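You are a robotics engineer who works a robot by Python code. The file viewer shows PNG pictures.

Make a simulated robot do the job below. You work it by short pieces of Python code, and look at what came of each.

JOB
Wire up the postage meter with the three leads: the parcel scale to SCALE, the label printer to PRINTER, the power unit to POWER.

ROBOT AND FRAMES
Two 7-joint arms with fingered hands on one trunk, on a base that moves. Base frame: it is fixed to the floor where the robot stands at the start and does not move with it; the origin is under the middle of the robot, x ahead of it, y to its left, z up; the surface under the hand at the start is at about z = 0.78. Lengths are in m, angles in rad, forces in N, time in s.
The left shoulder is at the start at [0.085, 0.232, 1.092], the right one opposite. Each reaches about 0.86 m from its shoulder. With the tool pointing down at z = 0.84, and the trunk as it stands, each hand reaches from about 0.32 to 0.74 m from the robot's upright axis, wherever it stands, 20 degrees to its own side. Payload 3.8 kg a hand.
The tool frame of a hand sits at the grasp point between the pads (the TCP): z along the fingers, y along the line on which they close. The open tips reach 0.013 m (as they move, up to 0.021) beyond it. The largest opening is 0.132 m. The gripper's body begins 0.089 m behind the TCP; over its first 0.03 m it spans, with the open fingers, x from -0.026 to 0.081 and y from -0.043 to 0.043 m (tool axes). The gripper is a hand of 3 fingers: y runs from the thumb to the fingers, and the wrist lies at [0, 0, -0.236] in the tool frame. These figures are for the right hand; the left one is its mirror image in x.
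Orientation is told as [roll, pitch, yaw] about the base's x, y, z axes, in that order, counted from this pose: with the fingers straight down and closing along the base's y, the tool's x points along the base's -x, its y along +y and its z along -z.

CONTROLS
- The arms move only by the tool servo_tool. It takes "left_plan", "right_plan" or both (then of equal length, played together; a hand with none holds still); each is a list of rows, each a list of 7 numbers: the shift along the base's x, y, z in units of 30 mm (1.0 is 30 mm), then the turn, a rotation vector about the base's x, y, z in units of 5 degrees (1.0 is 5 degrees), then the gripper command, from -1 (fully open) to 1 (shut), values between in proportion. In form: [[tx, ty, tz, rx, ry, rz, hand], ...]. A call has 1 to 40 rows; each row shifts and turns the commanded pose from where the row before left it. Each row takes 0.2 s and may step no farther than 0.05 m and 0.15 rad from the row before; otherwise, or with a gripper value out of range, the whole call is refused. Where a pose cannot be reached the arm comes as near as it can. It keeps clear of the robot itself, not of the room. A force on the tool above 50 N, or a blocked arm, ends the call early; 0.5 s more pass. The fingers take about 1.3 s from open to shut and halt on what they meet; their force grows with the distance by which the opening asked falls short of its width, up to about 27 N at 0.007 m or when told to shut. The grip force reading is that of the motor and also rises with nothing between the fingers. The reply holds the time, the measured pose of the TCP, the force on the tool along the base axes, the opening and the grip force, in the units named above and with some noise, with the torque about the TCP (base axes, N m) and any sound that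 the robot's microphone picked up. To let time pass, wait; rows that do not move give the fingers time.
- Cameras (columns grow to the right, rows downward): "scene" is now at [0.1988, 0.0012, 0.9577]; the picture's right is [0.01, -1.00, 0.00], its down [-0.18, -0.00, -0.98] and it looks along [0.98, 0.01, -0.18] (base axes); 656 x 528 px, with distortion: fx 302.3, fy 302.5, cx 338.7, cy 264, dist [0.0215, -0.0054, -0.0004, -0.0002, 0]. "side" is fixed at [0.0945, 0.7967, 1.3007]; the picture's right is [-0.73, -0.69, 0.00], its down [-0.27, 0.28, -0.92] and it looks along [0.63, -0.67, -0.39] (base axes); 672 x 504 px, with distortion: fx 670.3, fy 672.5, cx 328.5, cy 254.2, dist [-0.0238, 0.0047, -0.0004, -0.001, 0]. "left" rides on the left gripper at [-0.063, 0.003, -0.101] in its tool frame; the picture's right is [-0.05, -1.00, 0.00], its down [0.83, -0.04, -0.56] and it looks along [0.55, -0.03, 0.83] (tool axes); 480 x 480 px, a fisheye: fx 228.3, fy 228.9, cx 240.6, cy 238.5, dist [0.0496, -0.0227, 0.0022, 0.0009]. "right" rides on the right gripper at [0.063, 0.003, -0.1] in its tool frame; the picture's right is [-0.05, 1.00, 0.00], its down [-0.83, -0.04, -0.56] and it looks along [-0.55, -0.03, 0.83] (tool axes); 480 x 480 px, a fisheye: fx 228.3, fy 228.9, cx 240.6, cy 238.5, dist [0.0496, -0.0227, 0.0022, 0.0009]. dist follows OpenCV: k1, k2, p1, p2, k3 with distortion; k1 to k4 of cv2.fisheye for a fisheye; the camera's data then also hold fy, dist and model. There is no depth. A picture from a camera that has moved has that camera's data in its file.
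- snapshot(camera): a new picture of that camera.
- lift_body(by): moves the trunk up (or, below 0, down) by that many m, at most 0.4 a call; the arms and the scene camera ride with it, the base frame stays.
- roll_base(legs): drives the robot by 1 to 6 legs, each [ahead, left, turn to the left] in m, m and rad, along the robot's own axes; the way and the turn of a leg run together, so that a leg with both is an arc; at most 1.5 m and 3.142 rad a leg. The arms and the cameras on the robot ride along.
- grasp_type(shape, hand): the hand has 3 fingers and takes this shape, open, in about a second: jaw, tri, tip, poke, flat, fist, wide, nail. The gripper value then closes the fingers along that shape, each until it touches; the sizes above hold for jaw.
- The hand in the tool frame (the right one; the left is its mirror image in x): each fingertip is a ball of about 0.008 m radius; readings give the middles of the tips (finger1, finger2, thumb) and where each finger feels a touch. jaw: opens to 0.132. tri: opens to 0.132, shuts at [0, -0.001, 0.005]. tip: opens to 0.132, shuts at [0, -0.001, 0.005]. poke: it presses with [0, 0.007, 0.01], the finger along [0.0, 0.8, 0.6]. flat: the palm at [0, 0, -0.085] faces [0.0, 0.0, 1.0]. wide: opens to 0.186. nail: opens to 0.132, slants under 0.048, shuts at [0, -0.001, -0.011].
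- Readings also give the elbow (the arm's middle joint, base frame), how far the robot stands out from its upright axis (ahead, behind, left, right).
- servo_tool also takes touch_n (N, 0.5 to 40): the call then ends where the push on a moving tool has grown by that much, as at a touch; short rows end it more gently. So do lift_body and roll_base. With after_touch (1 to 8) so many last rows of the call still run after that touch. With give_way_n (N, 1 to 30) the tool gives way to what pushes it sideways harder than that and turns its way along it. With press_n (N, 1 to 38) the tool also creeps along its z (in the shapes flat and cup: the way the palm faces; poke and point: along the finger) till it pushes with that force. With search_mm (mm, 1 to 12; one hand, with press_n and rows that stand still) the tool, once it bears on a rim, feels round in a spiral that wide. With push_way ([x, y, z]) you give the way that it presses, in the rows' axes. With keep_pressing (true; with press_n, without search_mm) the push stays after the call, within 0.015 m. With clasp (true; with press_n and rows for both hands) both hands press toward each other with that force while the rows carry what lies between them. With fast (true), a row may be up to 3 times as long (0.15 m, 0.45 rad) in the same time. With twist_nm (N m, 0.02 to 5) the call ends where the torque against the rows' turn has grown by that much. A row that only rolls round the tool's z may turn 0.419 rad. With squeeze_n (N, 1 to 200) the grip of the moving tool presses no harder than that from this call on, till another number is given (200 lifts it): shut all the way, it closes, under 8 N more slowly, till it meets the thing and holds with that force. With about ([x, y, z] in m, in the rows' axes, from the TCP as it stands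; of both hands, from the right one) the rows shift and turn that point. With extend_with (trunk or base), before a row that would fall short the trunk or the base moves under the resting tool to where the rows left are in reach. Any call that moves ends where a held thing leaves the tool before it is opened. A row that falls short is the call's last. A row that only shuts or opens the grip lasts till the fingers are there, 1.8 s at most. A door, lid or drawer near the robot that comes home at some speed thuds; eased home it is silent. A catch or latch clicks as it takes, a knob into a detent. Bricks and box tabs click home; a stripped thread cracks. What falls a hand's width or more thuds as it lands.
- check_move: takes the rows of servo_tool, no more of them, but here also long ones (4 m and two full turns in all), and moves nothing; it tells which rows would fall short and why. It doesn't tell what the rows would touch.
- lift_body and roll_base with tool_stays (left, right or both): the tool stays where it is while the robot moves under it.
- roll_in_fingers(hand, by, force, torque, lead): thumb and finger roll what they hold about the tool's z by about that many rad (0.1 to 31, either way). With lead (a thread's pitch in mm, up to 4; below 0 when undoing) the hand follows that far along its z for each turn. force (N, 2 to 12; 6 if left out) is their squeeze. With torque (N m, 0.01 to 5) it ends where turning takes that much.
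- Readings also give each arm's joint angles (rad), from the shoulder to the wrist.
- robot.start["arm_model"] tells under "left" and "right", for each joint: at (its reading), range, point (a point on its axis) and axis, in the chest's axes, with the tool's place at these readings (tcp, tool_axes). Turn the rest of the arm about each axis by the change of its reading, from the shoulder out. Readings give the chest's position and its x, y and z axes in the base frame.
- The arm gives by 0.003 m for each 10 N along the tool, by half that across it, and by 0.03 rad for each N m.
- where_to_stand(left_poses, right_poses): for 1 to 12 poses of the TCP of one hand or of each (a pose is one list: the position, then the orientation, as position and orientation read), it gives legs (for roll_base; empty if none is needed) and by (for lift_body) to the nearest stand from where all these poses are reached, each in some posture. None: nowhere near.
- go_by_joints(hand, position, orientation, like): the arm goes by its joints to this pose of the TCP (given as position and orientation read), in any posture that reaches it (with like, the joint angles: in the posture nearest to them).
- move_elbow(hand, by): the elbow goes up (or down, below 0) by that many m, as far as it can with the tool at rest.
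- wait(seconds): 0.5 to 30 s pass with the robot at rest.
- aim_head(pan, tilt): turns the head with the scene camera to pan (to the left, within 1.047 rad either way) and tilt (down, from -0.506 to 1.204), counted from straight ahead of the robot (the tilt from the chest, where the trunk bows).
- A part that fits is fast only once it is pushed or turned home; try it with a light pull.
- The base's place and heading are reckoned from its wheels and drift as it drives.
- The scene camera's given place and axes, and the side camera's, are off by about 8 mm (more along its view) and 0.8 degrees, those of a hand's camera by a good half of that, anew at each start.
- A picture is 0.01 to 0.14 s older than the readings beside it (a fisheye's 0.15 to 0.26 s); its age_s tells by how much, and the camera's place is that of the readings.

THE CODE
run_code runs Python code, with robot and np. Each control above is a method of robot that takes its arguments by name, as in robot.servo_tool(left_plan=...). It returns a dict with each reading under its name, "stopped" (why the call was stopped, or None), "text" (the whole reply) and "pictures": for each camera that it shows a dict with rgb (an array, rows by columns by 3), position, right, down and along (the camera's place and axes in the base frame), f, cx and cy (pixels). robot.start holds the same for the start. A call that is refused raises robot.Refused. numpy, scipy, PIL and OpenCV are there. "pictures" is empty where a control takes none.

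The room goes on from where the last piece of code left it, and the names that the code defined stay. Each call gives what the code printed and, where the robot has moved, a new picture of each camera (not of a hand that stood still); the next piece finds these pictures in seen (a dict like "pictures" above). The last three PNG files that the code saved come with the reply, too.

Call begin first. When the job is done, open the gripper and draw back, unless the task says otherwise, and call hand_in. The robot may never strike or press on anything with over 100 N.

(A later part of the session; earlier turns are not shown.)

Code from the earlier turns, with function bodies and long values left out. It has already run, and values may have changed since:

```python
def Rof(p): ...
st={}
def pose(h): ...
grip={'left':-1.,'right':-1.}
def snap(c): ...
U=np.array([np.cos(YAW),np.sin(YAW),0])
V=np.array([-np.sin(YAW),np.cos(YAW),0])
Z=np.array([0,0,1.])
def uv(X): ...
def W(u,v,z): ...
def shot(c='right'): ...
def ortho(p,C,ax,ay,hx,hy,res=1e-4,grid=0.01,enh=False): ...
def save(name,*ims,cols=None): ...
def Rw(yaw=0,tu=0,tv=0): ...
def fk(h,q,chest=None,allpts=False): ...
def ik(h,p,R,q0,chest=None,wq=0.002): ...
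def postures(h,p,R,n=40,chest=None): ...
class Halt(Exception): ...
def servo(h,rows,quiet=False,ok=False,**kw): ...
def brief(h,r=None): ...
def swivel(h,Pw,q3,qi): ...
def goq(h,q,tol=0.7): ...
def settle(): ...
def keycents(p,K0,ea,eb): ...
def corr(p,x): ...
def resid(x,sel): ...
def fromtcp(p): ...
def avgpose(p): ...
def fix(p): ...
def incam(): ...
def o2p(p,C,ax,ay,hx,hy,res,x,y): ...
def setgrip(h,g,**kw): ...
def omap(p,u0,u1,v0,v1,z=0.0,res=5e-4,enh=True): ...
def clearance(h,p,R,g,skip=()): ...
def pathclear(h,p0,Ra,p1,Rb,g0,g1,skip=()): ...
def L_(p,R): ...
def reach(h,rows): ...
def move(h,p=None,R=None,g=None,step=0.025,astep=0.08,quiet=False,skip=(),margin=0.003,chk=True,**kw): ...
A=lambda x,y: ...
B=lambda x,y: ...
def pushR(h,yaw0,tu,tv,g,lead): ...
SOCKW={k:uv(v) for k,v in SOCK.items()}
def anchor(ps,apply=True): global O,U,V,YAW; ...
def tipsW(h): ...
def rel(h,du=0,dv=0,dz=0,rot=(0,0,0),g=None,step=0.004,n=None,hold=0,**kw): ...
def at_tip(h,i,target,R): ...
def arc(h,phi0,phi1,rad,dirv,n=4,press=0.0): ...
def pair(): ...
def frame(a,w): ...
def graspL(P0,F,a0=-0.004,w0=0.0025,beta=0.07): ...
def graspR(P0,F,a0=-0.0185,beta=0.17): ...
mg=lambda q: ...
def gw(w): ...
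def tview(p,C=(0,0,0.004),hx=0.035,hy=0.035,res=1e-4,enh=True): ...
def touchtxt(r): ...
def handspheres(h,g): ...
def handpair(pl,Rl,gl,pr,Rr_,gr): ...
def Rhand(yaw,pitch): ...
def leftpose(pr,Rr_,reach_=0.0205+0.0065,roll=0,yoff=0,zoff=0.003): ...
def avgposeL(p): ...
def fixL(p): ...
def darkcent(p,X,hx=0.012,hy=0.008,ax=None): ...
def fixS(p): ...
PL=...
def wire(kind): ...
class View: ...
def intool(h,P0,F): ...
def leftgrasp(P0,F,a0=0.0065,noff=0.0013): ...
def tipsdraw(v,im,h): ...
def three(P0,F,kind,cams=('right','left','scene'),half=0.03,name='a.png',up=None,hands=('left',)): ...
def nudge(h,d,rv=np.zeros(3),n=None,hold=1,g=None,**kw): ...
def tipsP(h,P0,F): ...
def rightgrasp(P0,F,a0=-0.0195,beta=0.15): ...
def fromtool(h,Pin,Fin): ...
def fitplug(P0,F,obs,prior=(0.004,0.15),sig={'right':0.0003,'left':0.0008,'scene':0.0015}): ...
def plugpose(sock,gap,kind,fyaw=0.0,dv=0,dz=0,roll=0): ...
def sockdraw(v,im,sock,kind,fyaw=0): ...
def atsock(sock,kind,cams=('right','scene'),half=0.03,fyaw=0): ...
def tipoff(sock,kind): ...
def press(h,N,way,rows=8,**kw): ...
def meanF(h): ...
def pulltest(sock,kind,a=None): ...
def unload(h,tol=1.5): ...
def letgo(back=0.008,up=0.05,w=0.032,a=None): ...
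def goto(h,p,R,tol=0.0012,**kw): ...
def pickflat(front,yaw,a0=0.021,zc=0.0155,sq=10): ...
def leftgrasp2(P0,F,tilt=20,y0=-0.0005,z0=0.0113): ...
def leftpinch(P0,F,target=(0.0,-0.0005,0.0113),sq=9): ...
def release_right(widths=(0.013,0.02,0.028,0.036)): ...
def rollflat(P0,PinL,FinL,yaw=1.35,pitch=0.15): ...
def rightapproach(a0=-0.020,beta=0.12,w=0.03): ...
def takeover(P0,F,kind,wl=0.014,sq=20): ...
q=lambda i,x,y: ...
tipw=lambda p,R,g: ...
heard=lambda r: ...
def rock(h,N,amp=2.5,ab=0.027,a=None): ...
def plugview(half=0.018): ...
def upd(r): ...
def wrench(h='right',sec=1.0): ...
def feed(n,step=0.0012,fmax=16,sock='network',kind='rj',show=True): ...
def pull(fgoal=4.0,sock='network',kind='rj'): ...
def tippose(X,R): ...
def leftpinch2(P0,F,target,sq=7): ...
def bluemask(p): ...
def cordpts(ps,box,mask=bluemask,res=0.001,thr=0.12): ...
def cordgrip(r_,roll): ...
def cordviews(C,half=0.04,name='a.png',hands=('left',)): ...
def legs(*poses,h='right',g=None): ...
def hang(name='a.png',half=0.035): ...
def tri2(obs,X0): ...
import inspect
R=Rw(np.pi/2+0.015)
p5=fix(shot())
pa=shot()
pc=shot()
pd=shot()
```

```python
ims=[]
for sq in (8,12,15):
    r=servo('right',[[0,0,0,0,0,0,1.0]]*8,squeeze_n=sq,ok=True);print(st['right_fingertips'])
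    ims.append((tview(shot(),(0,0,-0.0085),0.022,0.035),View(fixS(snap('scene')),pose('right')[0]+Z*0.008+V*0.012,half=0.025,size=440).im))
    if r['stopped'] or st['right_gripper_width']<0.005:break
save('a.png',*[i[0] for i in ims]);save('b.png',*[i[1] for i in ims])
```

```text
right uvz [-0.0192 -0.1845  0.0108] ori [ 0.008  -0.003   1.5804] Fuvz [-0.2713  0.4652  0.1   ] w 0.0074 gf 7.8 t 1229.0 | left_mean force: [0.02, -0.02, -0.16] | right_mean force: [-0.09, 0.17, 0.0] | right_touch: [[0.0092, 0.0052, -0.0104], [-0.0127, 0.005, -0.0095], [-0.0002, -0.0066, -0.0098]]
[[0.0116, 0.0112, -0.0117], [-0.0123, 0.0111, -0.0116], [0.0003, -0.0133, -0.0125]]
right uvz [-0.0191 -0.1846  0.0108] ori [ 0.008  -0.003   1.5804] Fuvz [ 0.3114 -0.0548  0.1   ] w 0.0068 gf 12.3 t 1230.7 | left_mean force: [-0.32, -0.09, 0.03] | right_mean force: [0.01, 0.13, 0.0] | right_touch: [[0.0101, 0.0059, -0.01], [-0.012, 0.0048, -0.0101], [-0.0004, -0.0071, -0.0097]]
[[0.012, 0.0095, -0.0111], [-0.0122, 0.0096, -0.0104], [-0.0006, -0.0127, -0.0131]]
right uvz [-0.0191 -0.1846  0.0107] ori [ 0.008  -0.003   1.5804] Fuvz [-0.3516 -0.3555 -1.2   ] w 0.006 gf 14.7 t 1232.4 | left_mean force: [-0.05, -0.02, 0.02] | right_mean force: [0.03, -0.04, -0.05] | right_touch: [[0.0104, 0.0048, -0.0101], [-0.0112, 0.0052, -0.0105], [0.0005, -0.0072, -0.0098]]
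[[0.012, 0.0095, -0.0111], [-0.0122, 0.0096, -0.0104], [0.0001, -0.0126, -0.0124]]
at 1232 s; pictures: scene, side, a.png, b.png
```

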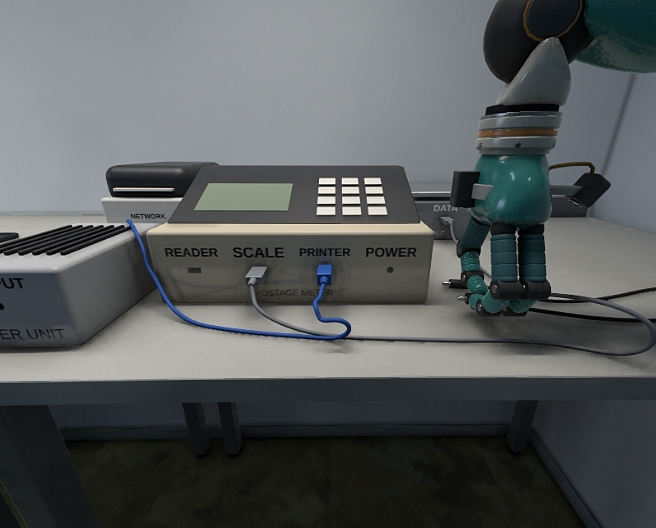

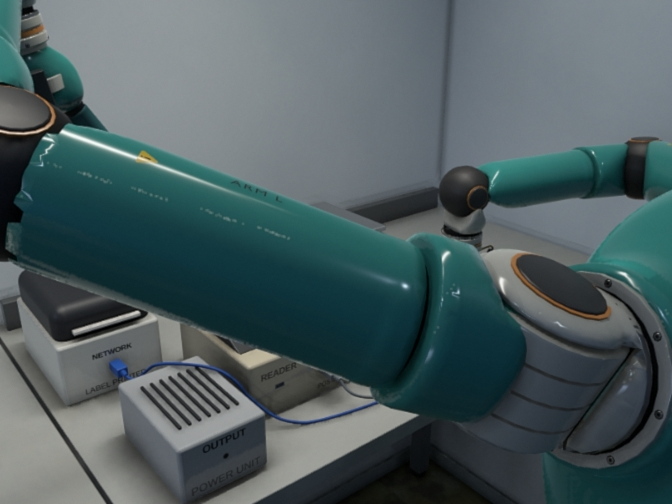

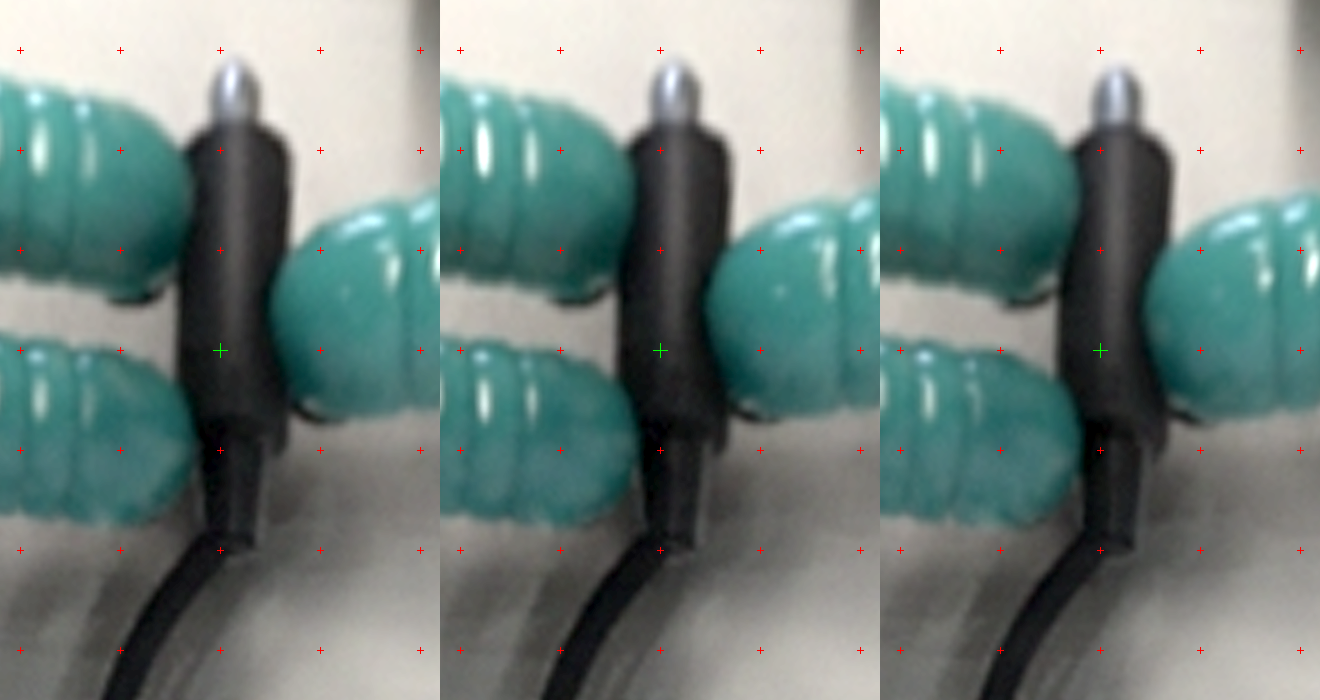

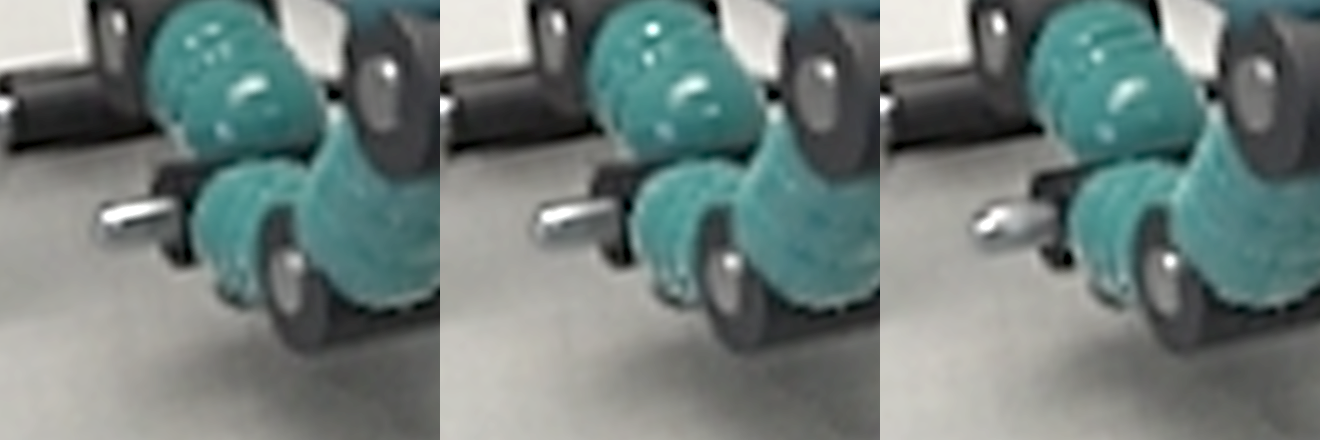

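```python
PL['dc'].update(bw=0.011,bn=0.011,bl=0.029)
PinR=np.array([-0.0205,-0.0017,-0.008]);FinR=frame([-1,-0.015,0],[0,1,0])
SOCKW['power2']=np.array([0.0025,-0.0903,0.0425])
servo('right',[[0,0,0,0,0,0,1.0]]*2,squeeze_n=11,quiet=True)
move('right',W(-0.035,-0.165,0.035),Rw(1.2),step=0.008,astep=0.06,skip=('table',))
p,Rt=plugpose(SOCKW['power2'],0.018,'dc')
move('right',p,Rt,step=0.008,astep=0.06,skip=('table',))
goto('right',p,Rt,skip=('table',))
vs=atsock(SOCKW['power2'],'dc')
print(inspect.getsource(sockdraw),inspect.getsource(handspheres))
```

```text
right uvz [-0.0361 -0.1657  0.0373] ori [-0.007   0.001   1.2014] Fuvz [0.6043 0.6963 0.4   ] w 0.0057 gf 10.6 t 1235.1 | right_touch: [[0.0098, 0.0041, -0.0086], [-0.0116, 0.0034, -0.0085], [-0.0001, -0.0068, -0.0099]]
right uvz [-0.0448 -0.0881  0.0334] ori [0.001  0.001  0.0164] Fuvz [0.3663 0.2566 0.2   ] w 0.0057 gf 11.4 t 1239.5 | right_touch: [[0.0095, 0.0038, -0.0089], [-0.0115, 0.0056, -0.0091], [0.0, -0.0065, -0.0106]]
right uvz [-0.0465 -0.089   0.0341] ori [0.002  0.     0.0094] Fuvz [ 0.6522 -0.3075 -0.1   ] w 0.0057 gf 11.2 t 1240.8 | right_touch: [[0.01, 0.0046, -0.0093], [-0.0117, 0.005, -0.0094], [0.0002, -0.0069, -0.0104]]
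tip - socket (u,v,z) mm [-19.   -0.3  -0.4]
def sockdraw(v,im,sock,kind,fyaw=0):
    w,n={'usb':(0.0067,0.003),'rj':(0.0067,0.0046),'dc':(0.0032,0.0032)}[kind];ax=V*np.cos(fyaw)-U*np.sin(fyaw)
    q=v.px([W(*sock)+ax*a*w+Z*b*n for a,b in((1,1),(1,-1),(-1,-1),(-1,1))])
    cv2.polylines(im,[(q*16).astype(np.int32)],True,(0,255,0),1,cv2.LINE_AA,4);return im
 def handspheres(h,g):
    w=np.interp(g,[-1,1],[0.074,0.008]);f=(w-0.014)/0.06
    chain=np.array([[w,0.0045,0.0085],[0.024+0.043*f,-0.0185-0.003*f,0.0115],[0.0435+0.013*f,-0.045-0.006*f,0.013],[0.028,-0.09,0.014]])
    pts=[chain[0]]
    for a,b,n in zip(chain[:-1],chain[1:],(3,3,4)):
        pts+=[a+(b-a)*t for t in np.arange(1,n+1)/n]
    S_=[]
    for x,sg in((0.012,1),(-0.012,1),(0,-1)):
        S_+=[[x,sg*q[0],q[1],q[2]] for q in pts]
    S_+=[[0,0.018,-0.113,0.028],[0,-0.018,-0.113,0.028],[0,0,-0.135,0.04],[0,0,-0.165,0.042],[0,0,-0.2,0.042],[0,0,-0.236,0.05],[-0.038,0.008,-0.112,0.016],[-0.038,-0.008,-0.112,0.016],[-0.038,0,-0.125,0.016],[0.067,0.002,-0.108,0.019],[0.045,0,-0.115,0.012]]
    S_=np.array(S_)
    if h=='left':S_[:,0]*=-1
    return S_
at 1241 s; pictures: scene, right, side, a.png
```

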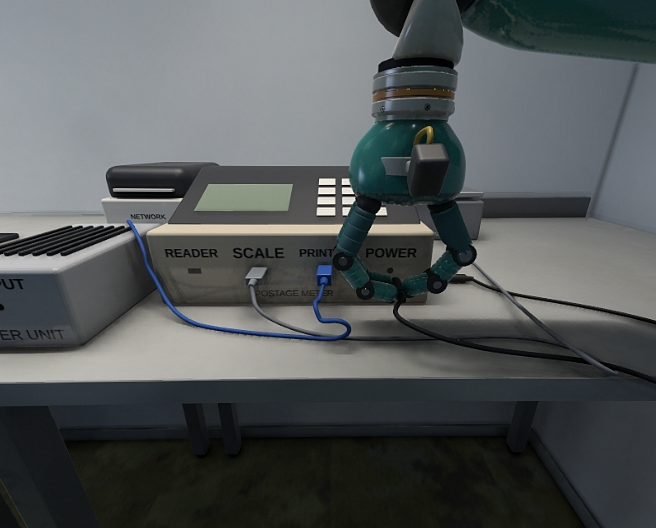

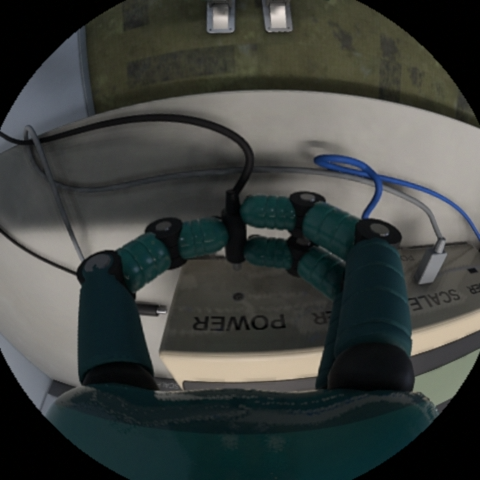

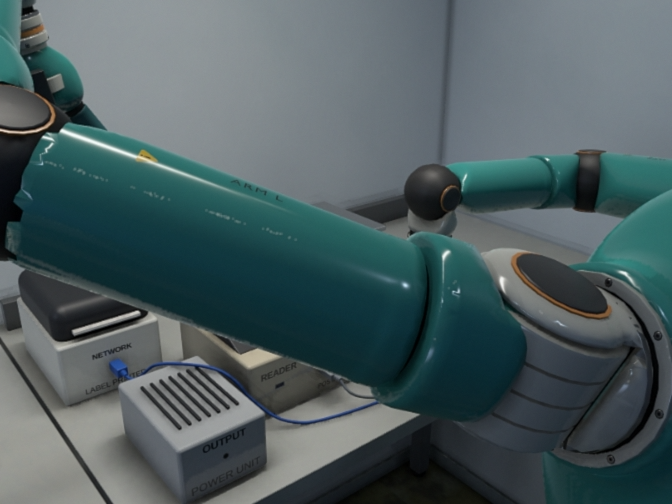

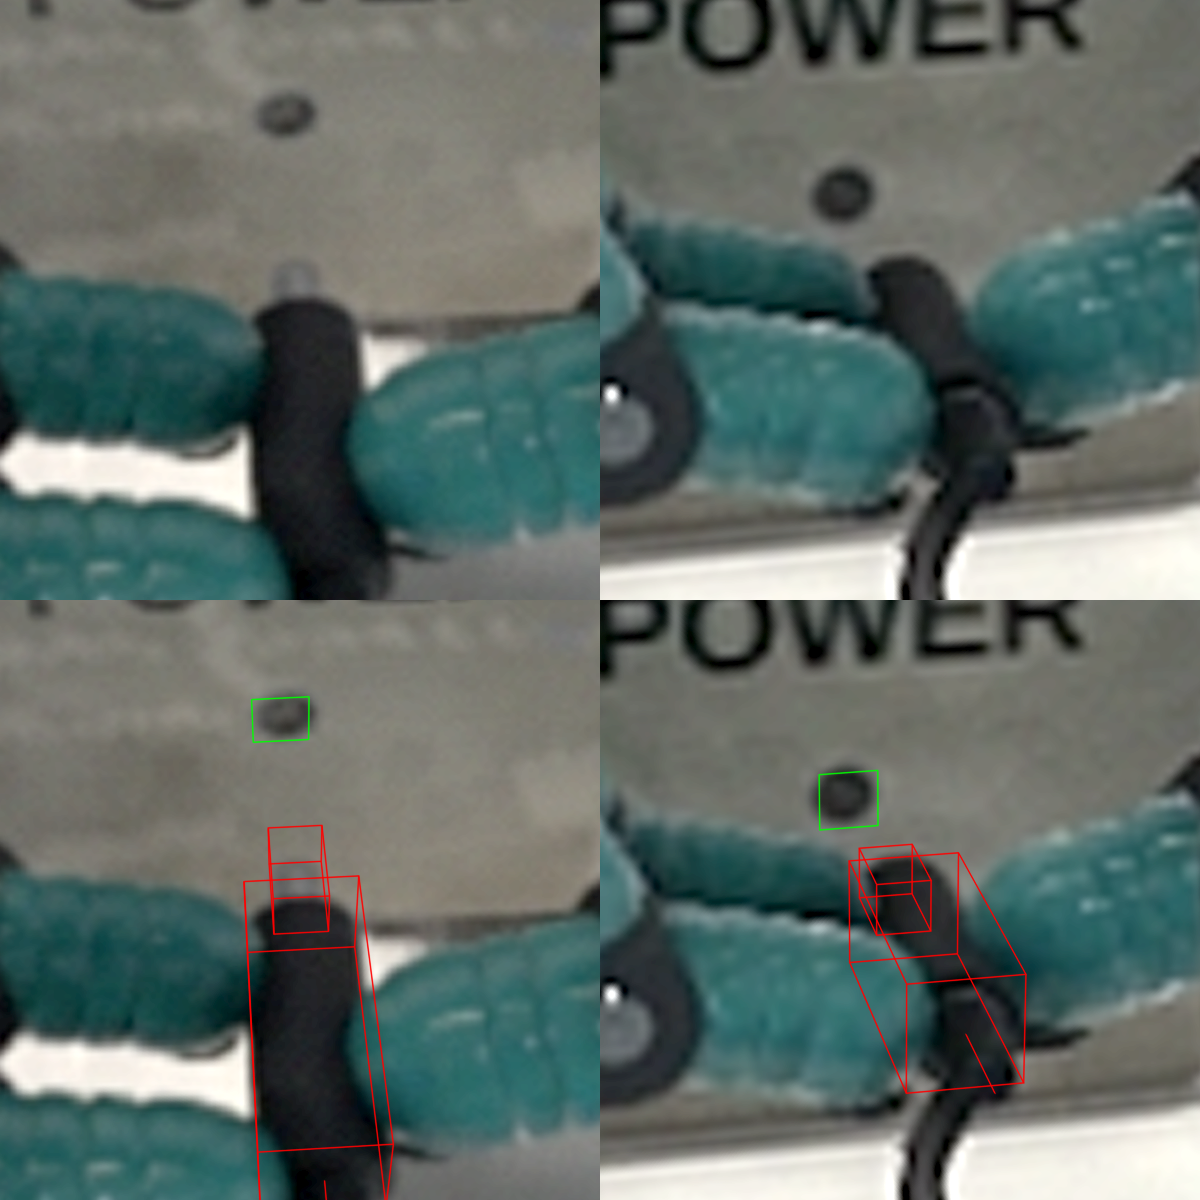

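```python
pe=shot()
save('a.png',tview(pd,(0,0,-0.0085),0.022,0.035),tview(pe,(0,0,-0.0085),0.022,0.035))
print(st['right_fingertips'],st['right_gripper_width'])
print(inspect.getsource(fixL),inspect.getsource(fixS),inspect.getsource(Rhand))
```

```text
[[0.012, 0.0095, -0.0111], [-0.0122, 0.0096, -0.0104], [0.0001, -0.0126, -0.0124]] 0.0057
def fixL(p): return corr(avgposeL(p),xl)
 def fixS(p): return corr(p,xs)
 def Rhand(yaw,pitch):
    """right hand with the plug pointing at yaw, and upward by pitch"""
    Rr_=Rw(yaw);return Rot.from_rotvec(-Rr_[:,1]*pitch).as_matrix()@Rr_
at 1241 s; pictures: a.png
```

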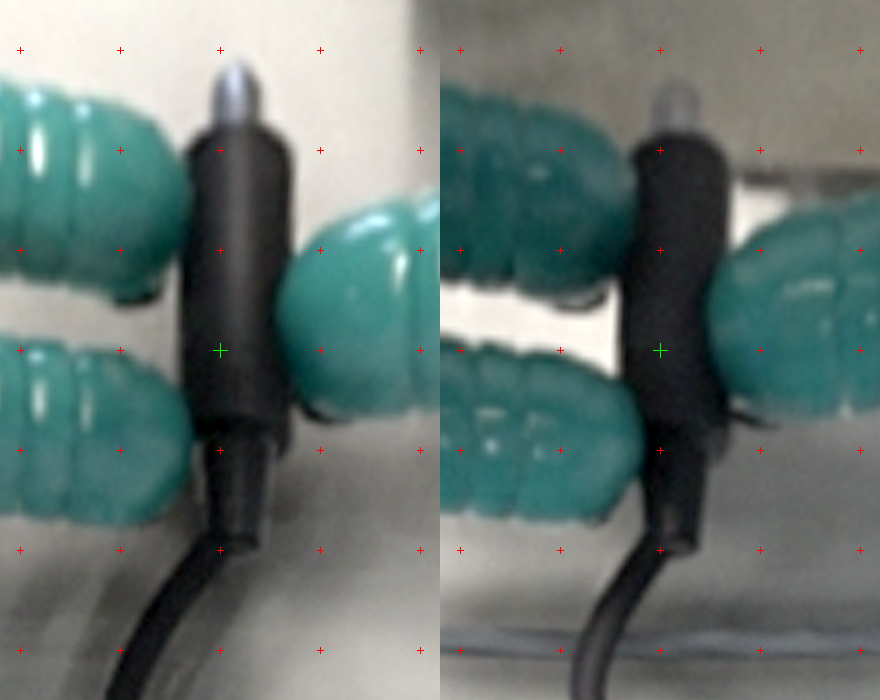

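```python
PL['dc'].update(tl=0.008)
PinR=np.array([-0.020,-0.0016,-0.0081]);FinR=frame([-1,-0.015,0.027],[0,1,0])
SOCKW['power2']=np.array([0.0025,-0.0904,0.0426])
p,Rt=plugpose(SOCKW['power2'],0.003,'dc')
goto('right',p,Rt,step=0.004,skip=('table','meter'),touch_n=2.5,ok=True,tol=0.0005)
vs=atsock(SOCKW['power2'],'dc',half=0.02)
```

```text
right uvz [-0.028  -0.0882  0.0346] ori [ 0.002  -0.03    0.0144] Fuvz [ 0.0333 -0.9049  1.1   ] w 0.0058 gf 10.8 t 1244.2 | left_mean force: [-0.12, -0.01, -0.19] | right_mean force: [0.15, 0.22, -0.13] | right_touch: [[0.0092, 0.0041, -0.0099], [-0.012, 0.0037, -0.0093], [-0.0001, -0.0064, -0.0102]]
tip - socket (u,v,z) mm [-2.7  0.9  0.7]
at 1244 s; pictures: scene, right, side, a.png
```

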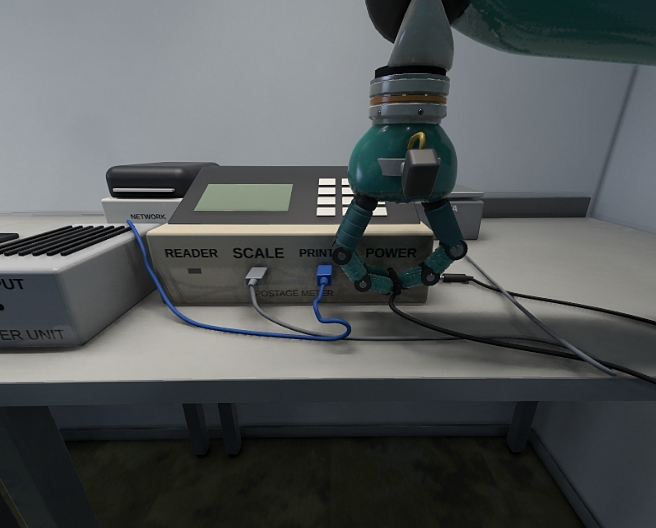

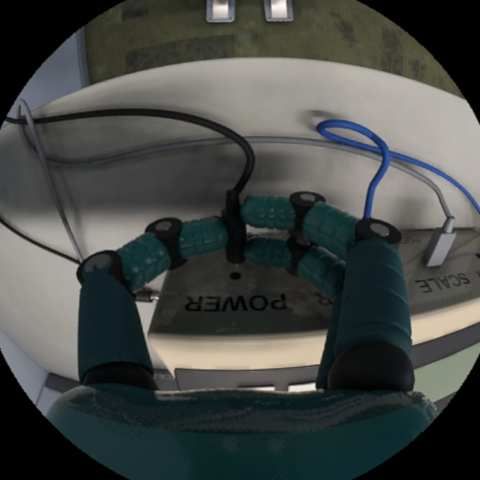

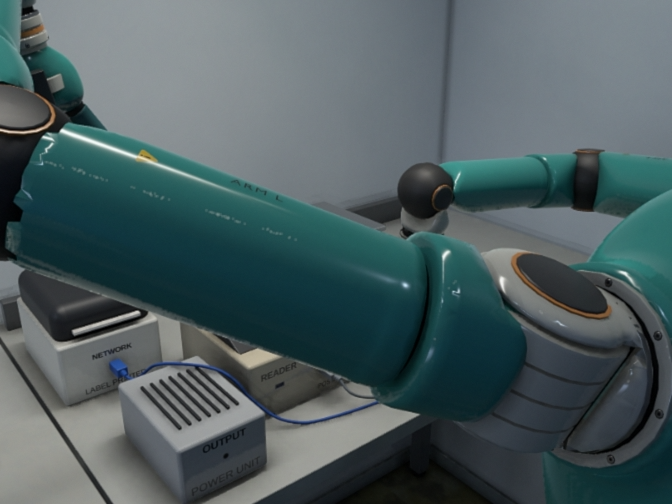

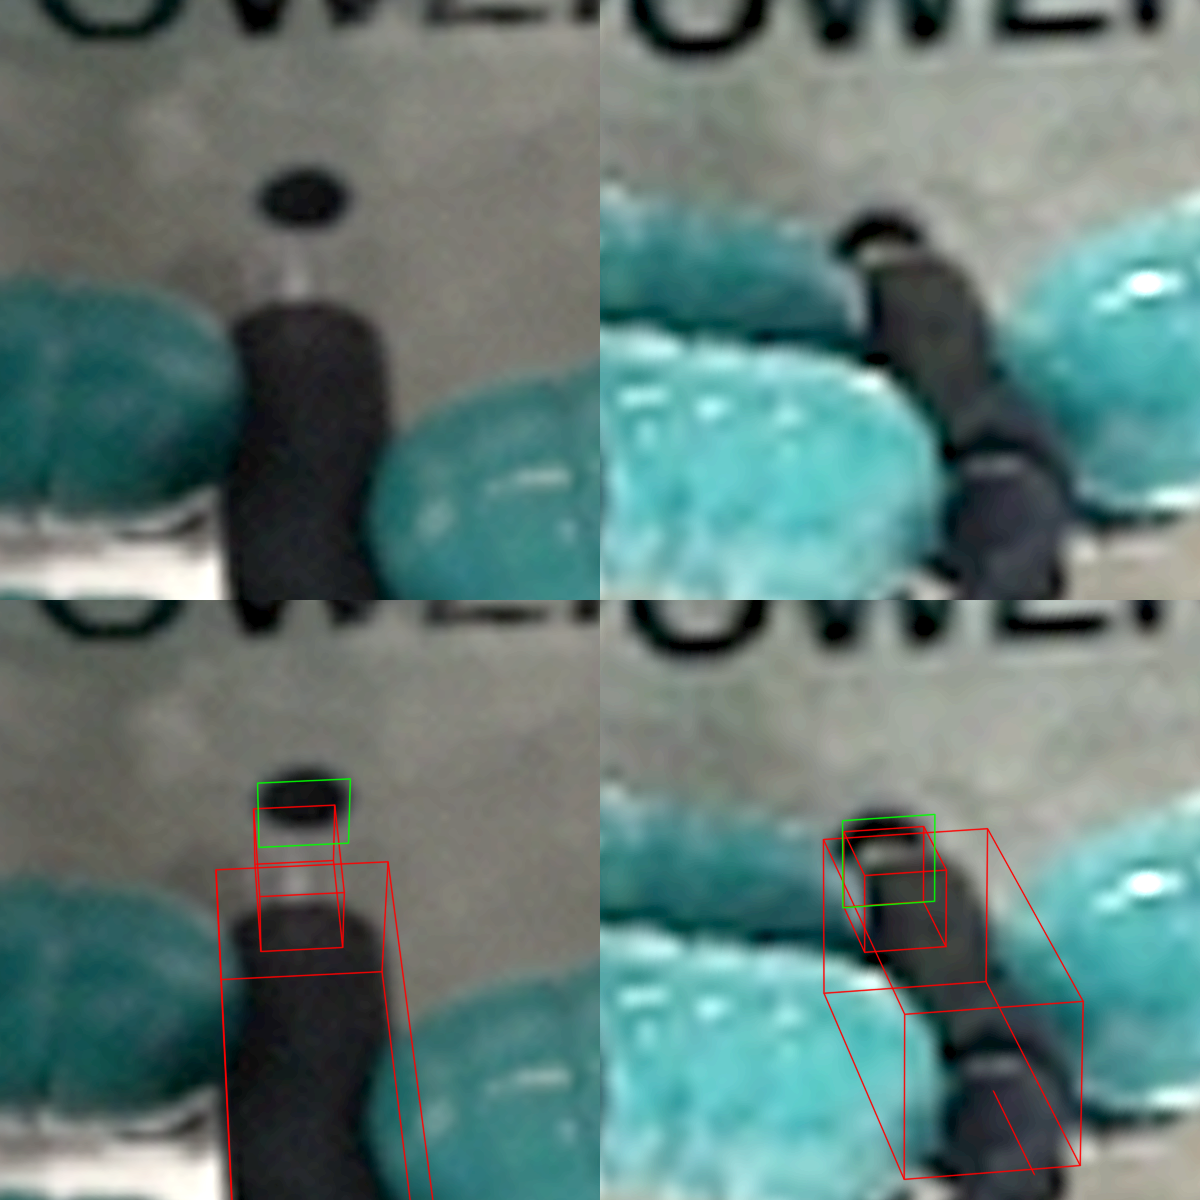

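```python
servo('right',[[0,0,0,0,0,0,1.0]]*3,squeeze_n=15,quiet=True)
nudge('right',-V*0.0009+U*0.002,n=2,ok=True)
feed(6,step=0.0013,fmax=5,sock='power2',kind='dc')
```

```text
right uvz [-0.0268 -0.0889  0.0335] ori [ 0.002  -0.03    0.0144] Fuvz [ 0.6483  0.3996 -0.1   ] w 0.0056 gf 15.0 t 1245.7 | right_touch: [[0.0107, 0.0038, -0.0096], [-0.0108, 0.0049, -0.0102], [-0.0007, -0.0074, -0.0105]]
0 step [1.3 0.  0. ] F [-0.2 -0.1  0. ] M [-0.002  0.008  0.002] [-0.2 -0.3  0.1]
1 step [1.3 0.  0. ] F [-0.2  0.2  0. ] M [-0.005 -0.003 -0.001] [ 0.7 -0.8  0.7]
2 step [1.3 0.  0. ] F [-0.1  0.9  0.3] M [0.001 0.011 0.011] [ 2.7 -0.7 -0.9]
3 step [1.3 0.  0. ] F [-1.6  0.7 -0.6] M [ 0.013 -0.007  0.03 ] [ 3.8 -0.2 -0.3]
4 step [ 1.3 -0.4  0. ] F [-2.3  0.4 -0.4] M [ 0.004 -0.001  0.015] [ 5.8 -0.3  0.8]
5 step [1.3 0.  0. ] F [-3.3  1.  -0.1] M [-0.001 -0.021  0.001] [ 5.4 -0.7  0.4]
at 1260 s; pictures: scene, right, side, a.png
```

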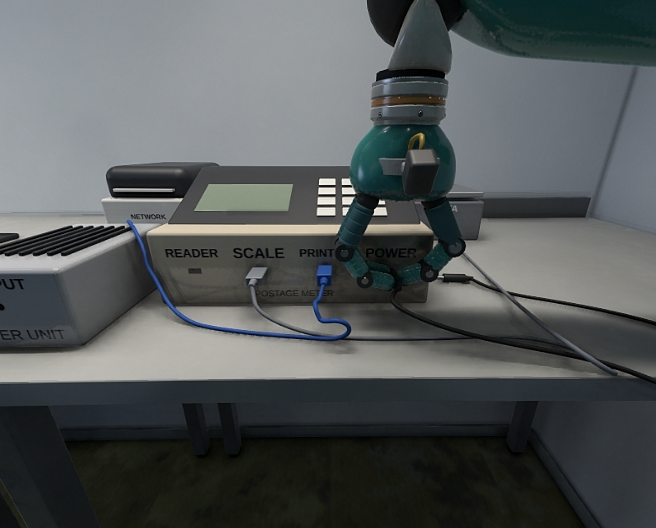

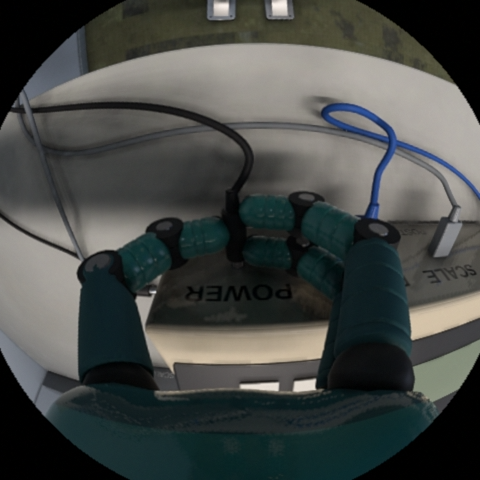

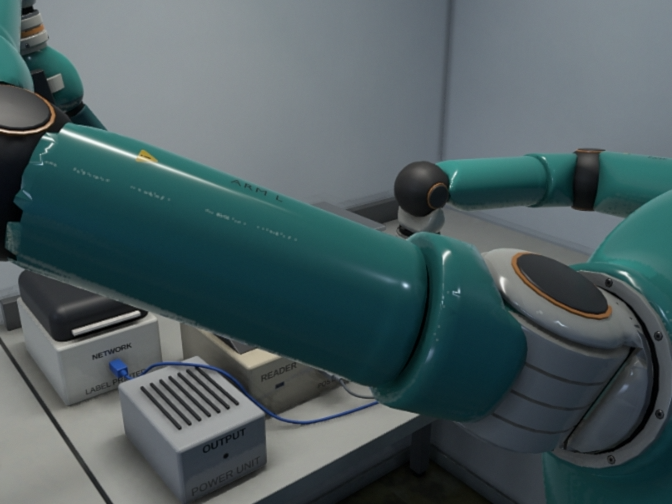

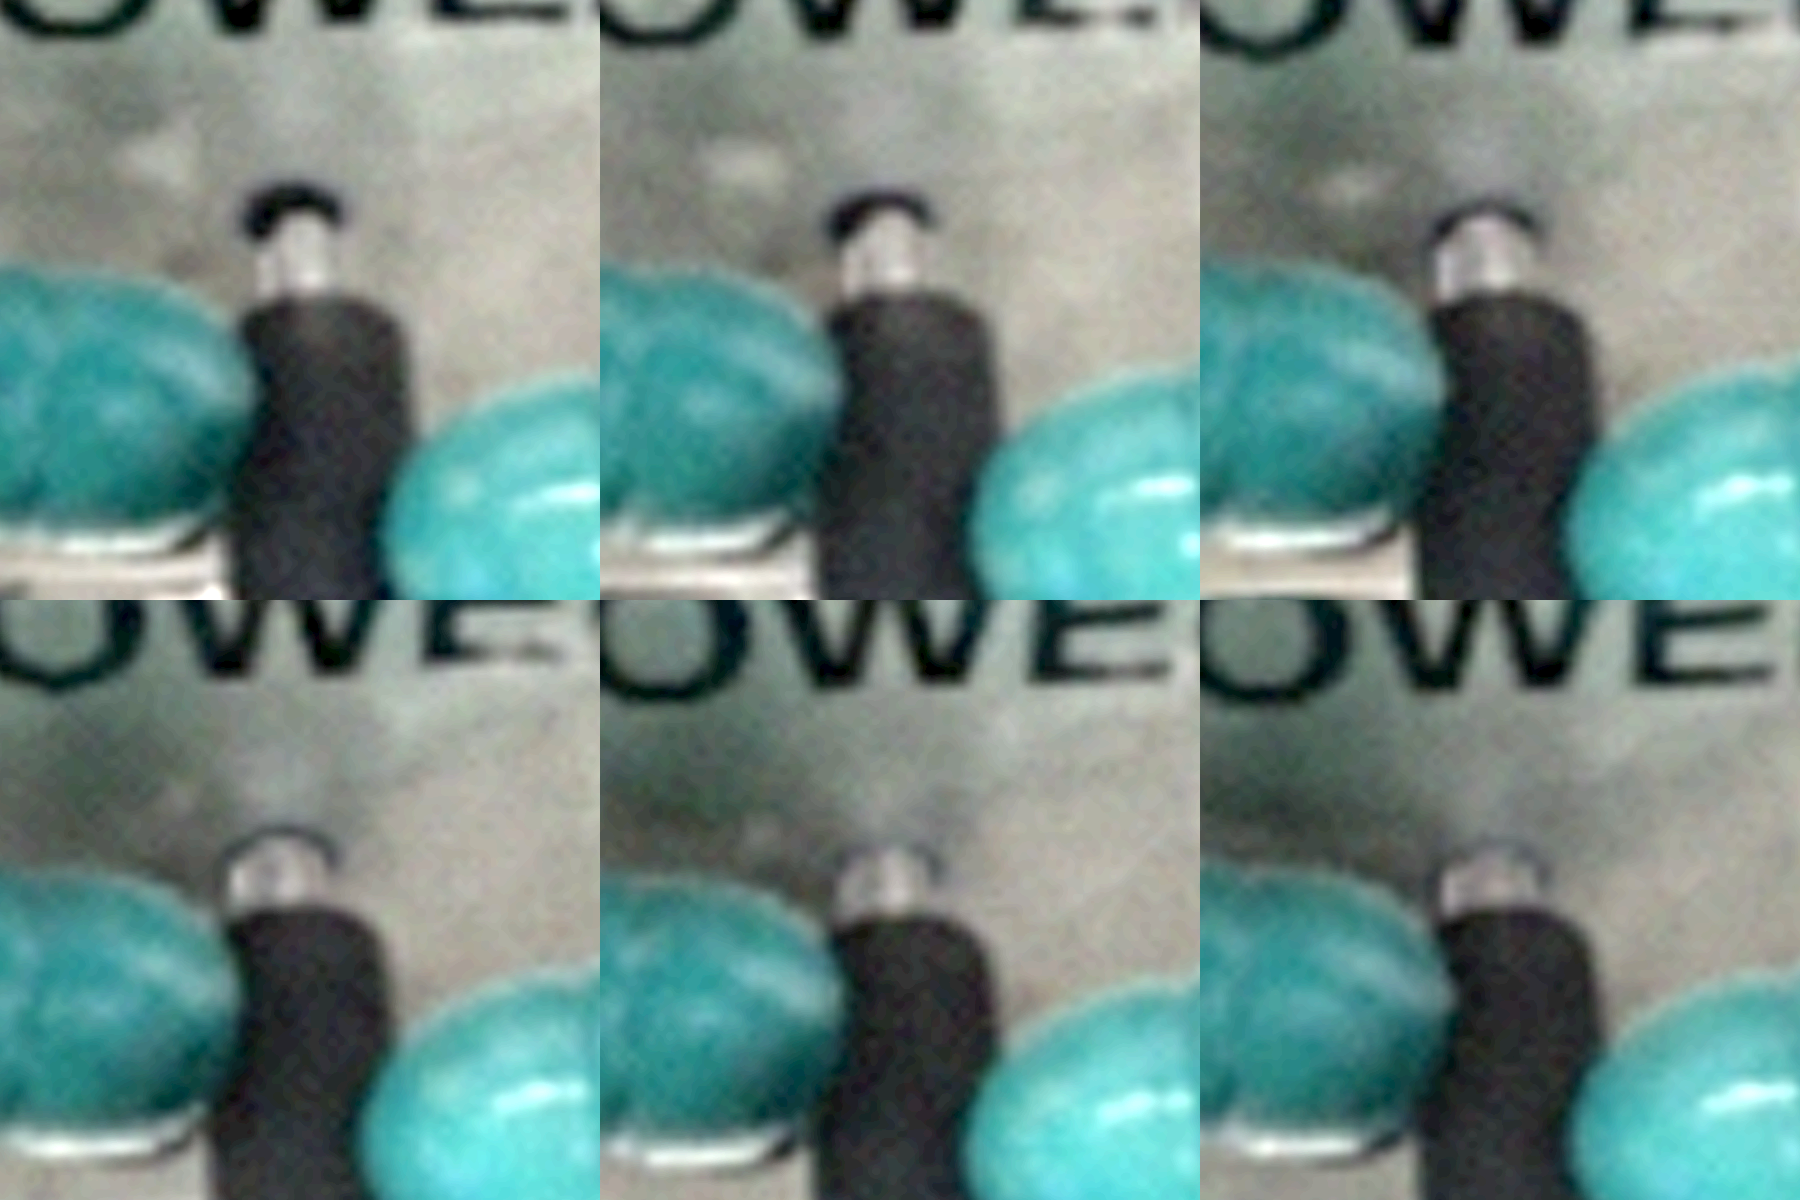

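```python
feed(6,step=0.0013,fmax=11,sock='power2',kind='dc')
nudge('right',[0,0,0],hold=1,ok=True)
```

```text
0 step [1.3 0.  0.4] F [-4.9  0.3 -0.6] M [-0.    -0.009  0.002] [ 6.7 -1.   0.4]
1 step [1.3 0.  0. ] F [-5.8  0.1 -0.1] M [-0.001  0.018  0.021] [ 8.  -1.2  1.7]
2 step [ 1.3 -0.2  0. ] F [-6.7  0.6 -1.6] M [-0.018 -0.02   0.007] [ 8.2 -0.1  1.2]
3 step [1.3 0.  0. ] F [-9.2  1.4 -0.7] M [ 0.001  0.015 -0.006] [ 8.7 -0.8  1. ]
4 step [1.3 0.  0. ] F [-10.2   0.7   0.3] M [-0.003  0.024  0.015] [8.8 0.2 0.3]
5 step [1.3 0.  0.3] F [-10.5   0.3  -0.7] M [-0.021 -0.023  0.067] [10.5  0.8  1.7]
right uvz [-0.0147 -0.0885  0.0356] ori [ 0.001  -0.028   0.0204] Fuvz [-10.2695   0.3957  -0.5   ] w 0.0039 gf 15.5 t 1273.8 | left_mean force: [-0.23, 0.0, 0.21] | right_mean force: [-9.94, 1.24, -1.05] | right_touch: [[0.0106, 0.0044, -0.0094], [-0.0125, 0.0033, -0.0066], [-0.0004, -0.0062, -0.0092]]
at 1274 s; pictures: scene, right, side, a.png
```

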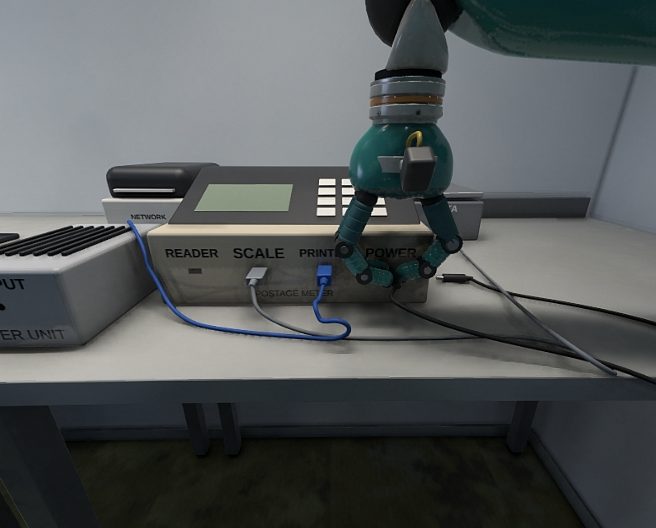

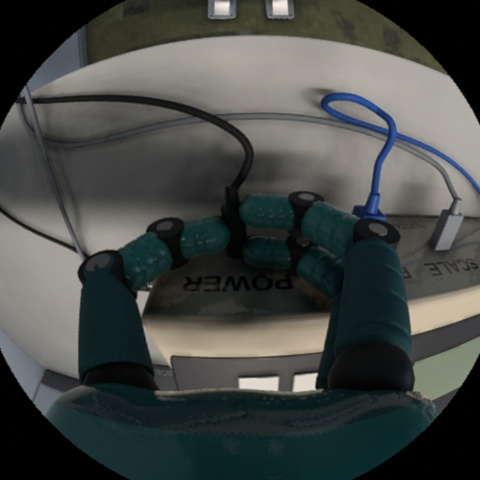

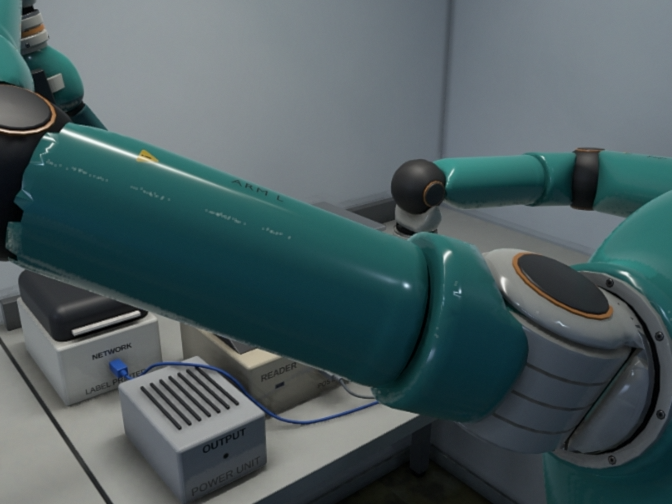

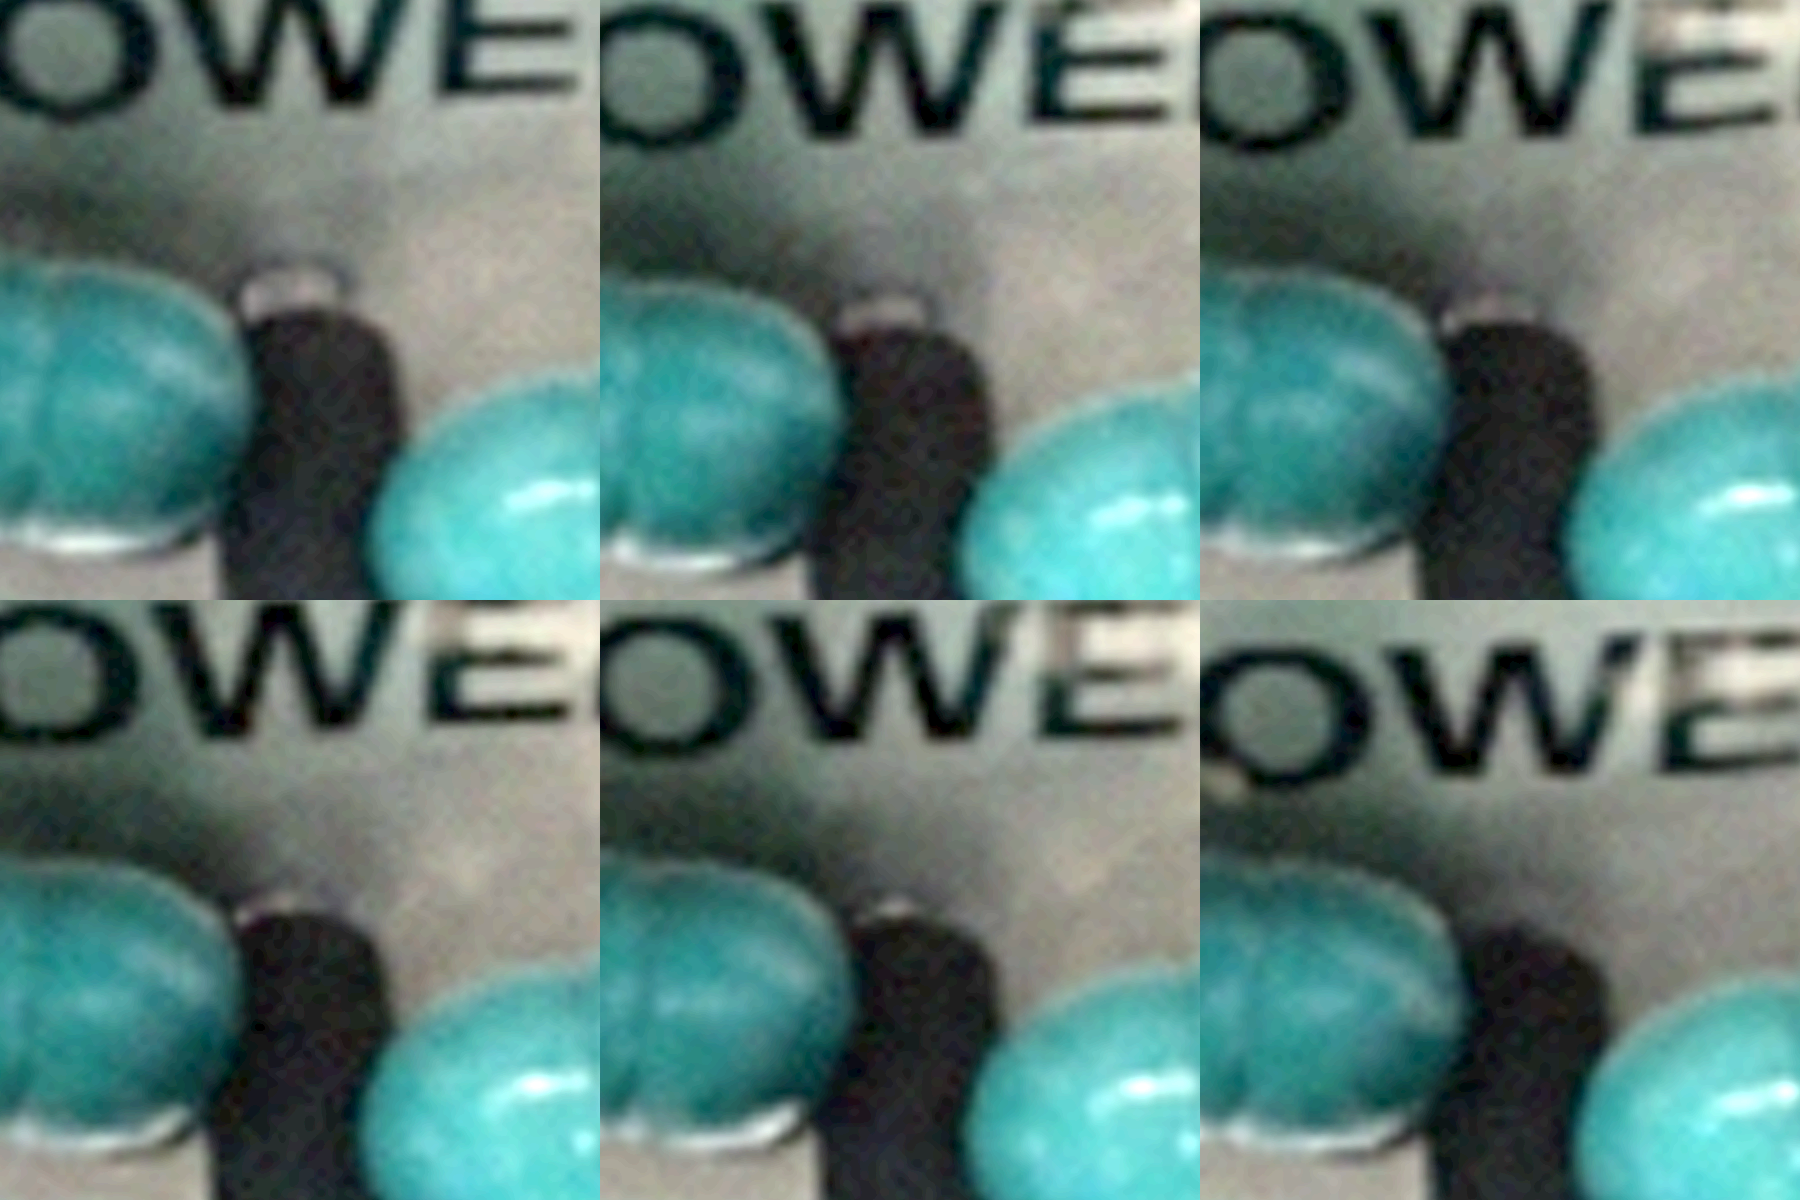

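```python
nudge('right',-U*0.0035-Z*0.0012,n=3,ok=True)
print(wrench())
servo('right',[[0,0,0,0,0,0,gw(0.018)]]*4,ok=True)
vs=atsock(SOCKW['power2'],'dc',half=0.025)
```

```text
right uvz [-0.0152 -0.0884  0.0352] ori [-0.001  -0.032   0.0174] Fuvz [-2.3377  0.7649  0.4   ] w 0.0038 gf 15.1 t 1274.9 | right_touch: [[0.0114, 0.0047, -0.0093], [-0.0128, 0.0037, -0.0061], [0.0009, -0.0076, -0.0091]]
(array([-1.9,  1.7,  0.7]), array([ 0.008, -0.026,  0.013]))
right uvz [-0.0142 -0.09    0.0349] ori [ 0.001  -0.03    0.0154] Fuvz [-0.524   0.1244  0.5   ] w 0.0184 gf 0.2 t 1278.5 | left_mean force: [0.11, -0.11, 0.17] | right_mean force: [-1.3, 0.35, 0.33] | right_touch: [-, [-0.0198, 0.0394, -0.017], -]
tip - socket (u,v,z) mm [11.1 -0.9  1. ]
at 1279 s; pictures: scene, right, side, a.png
```

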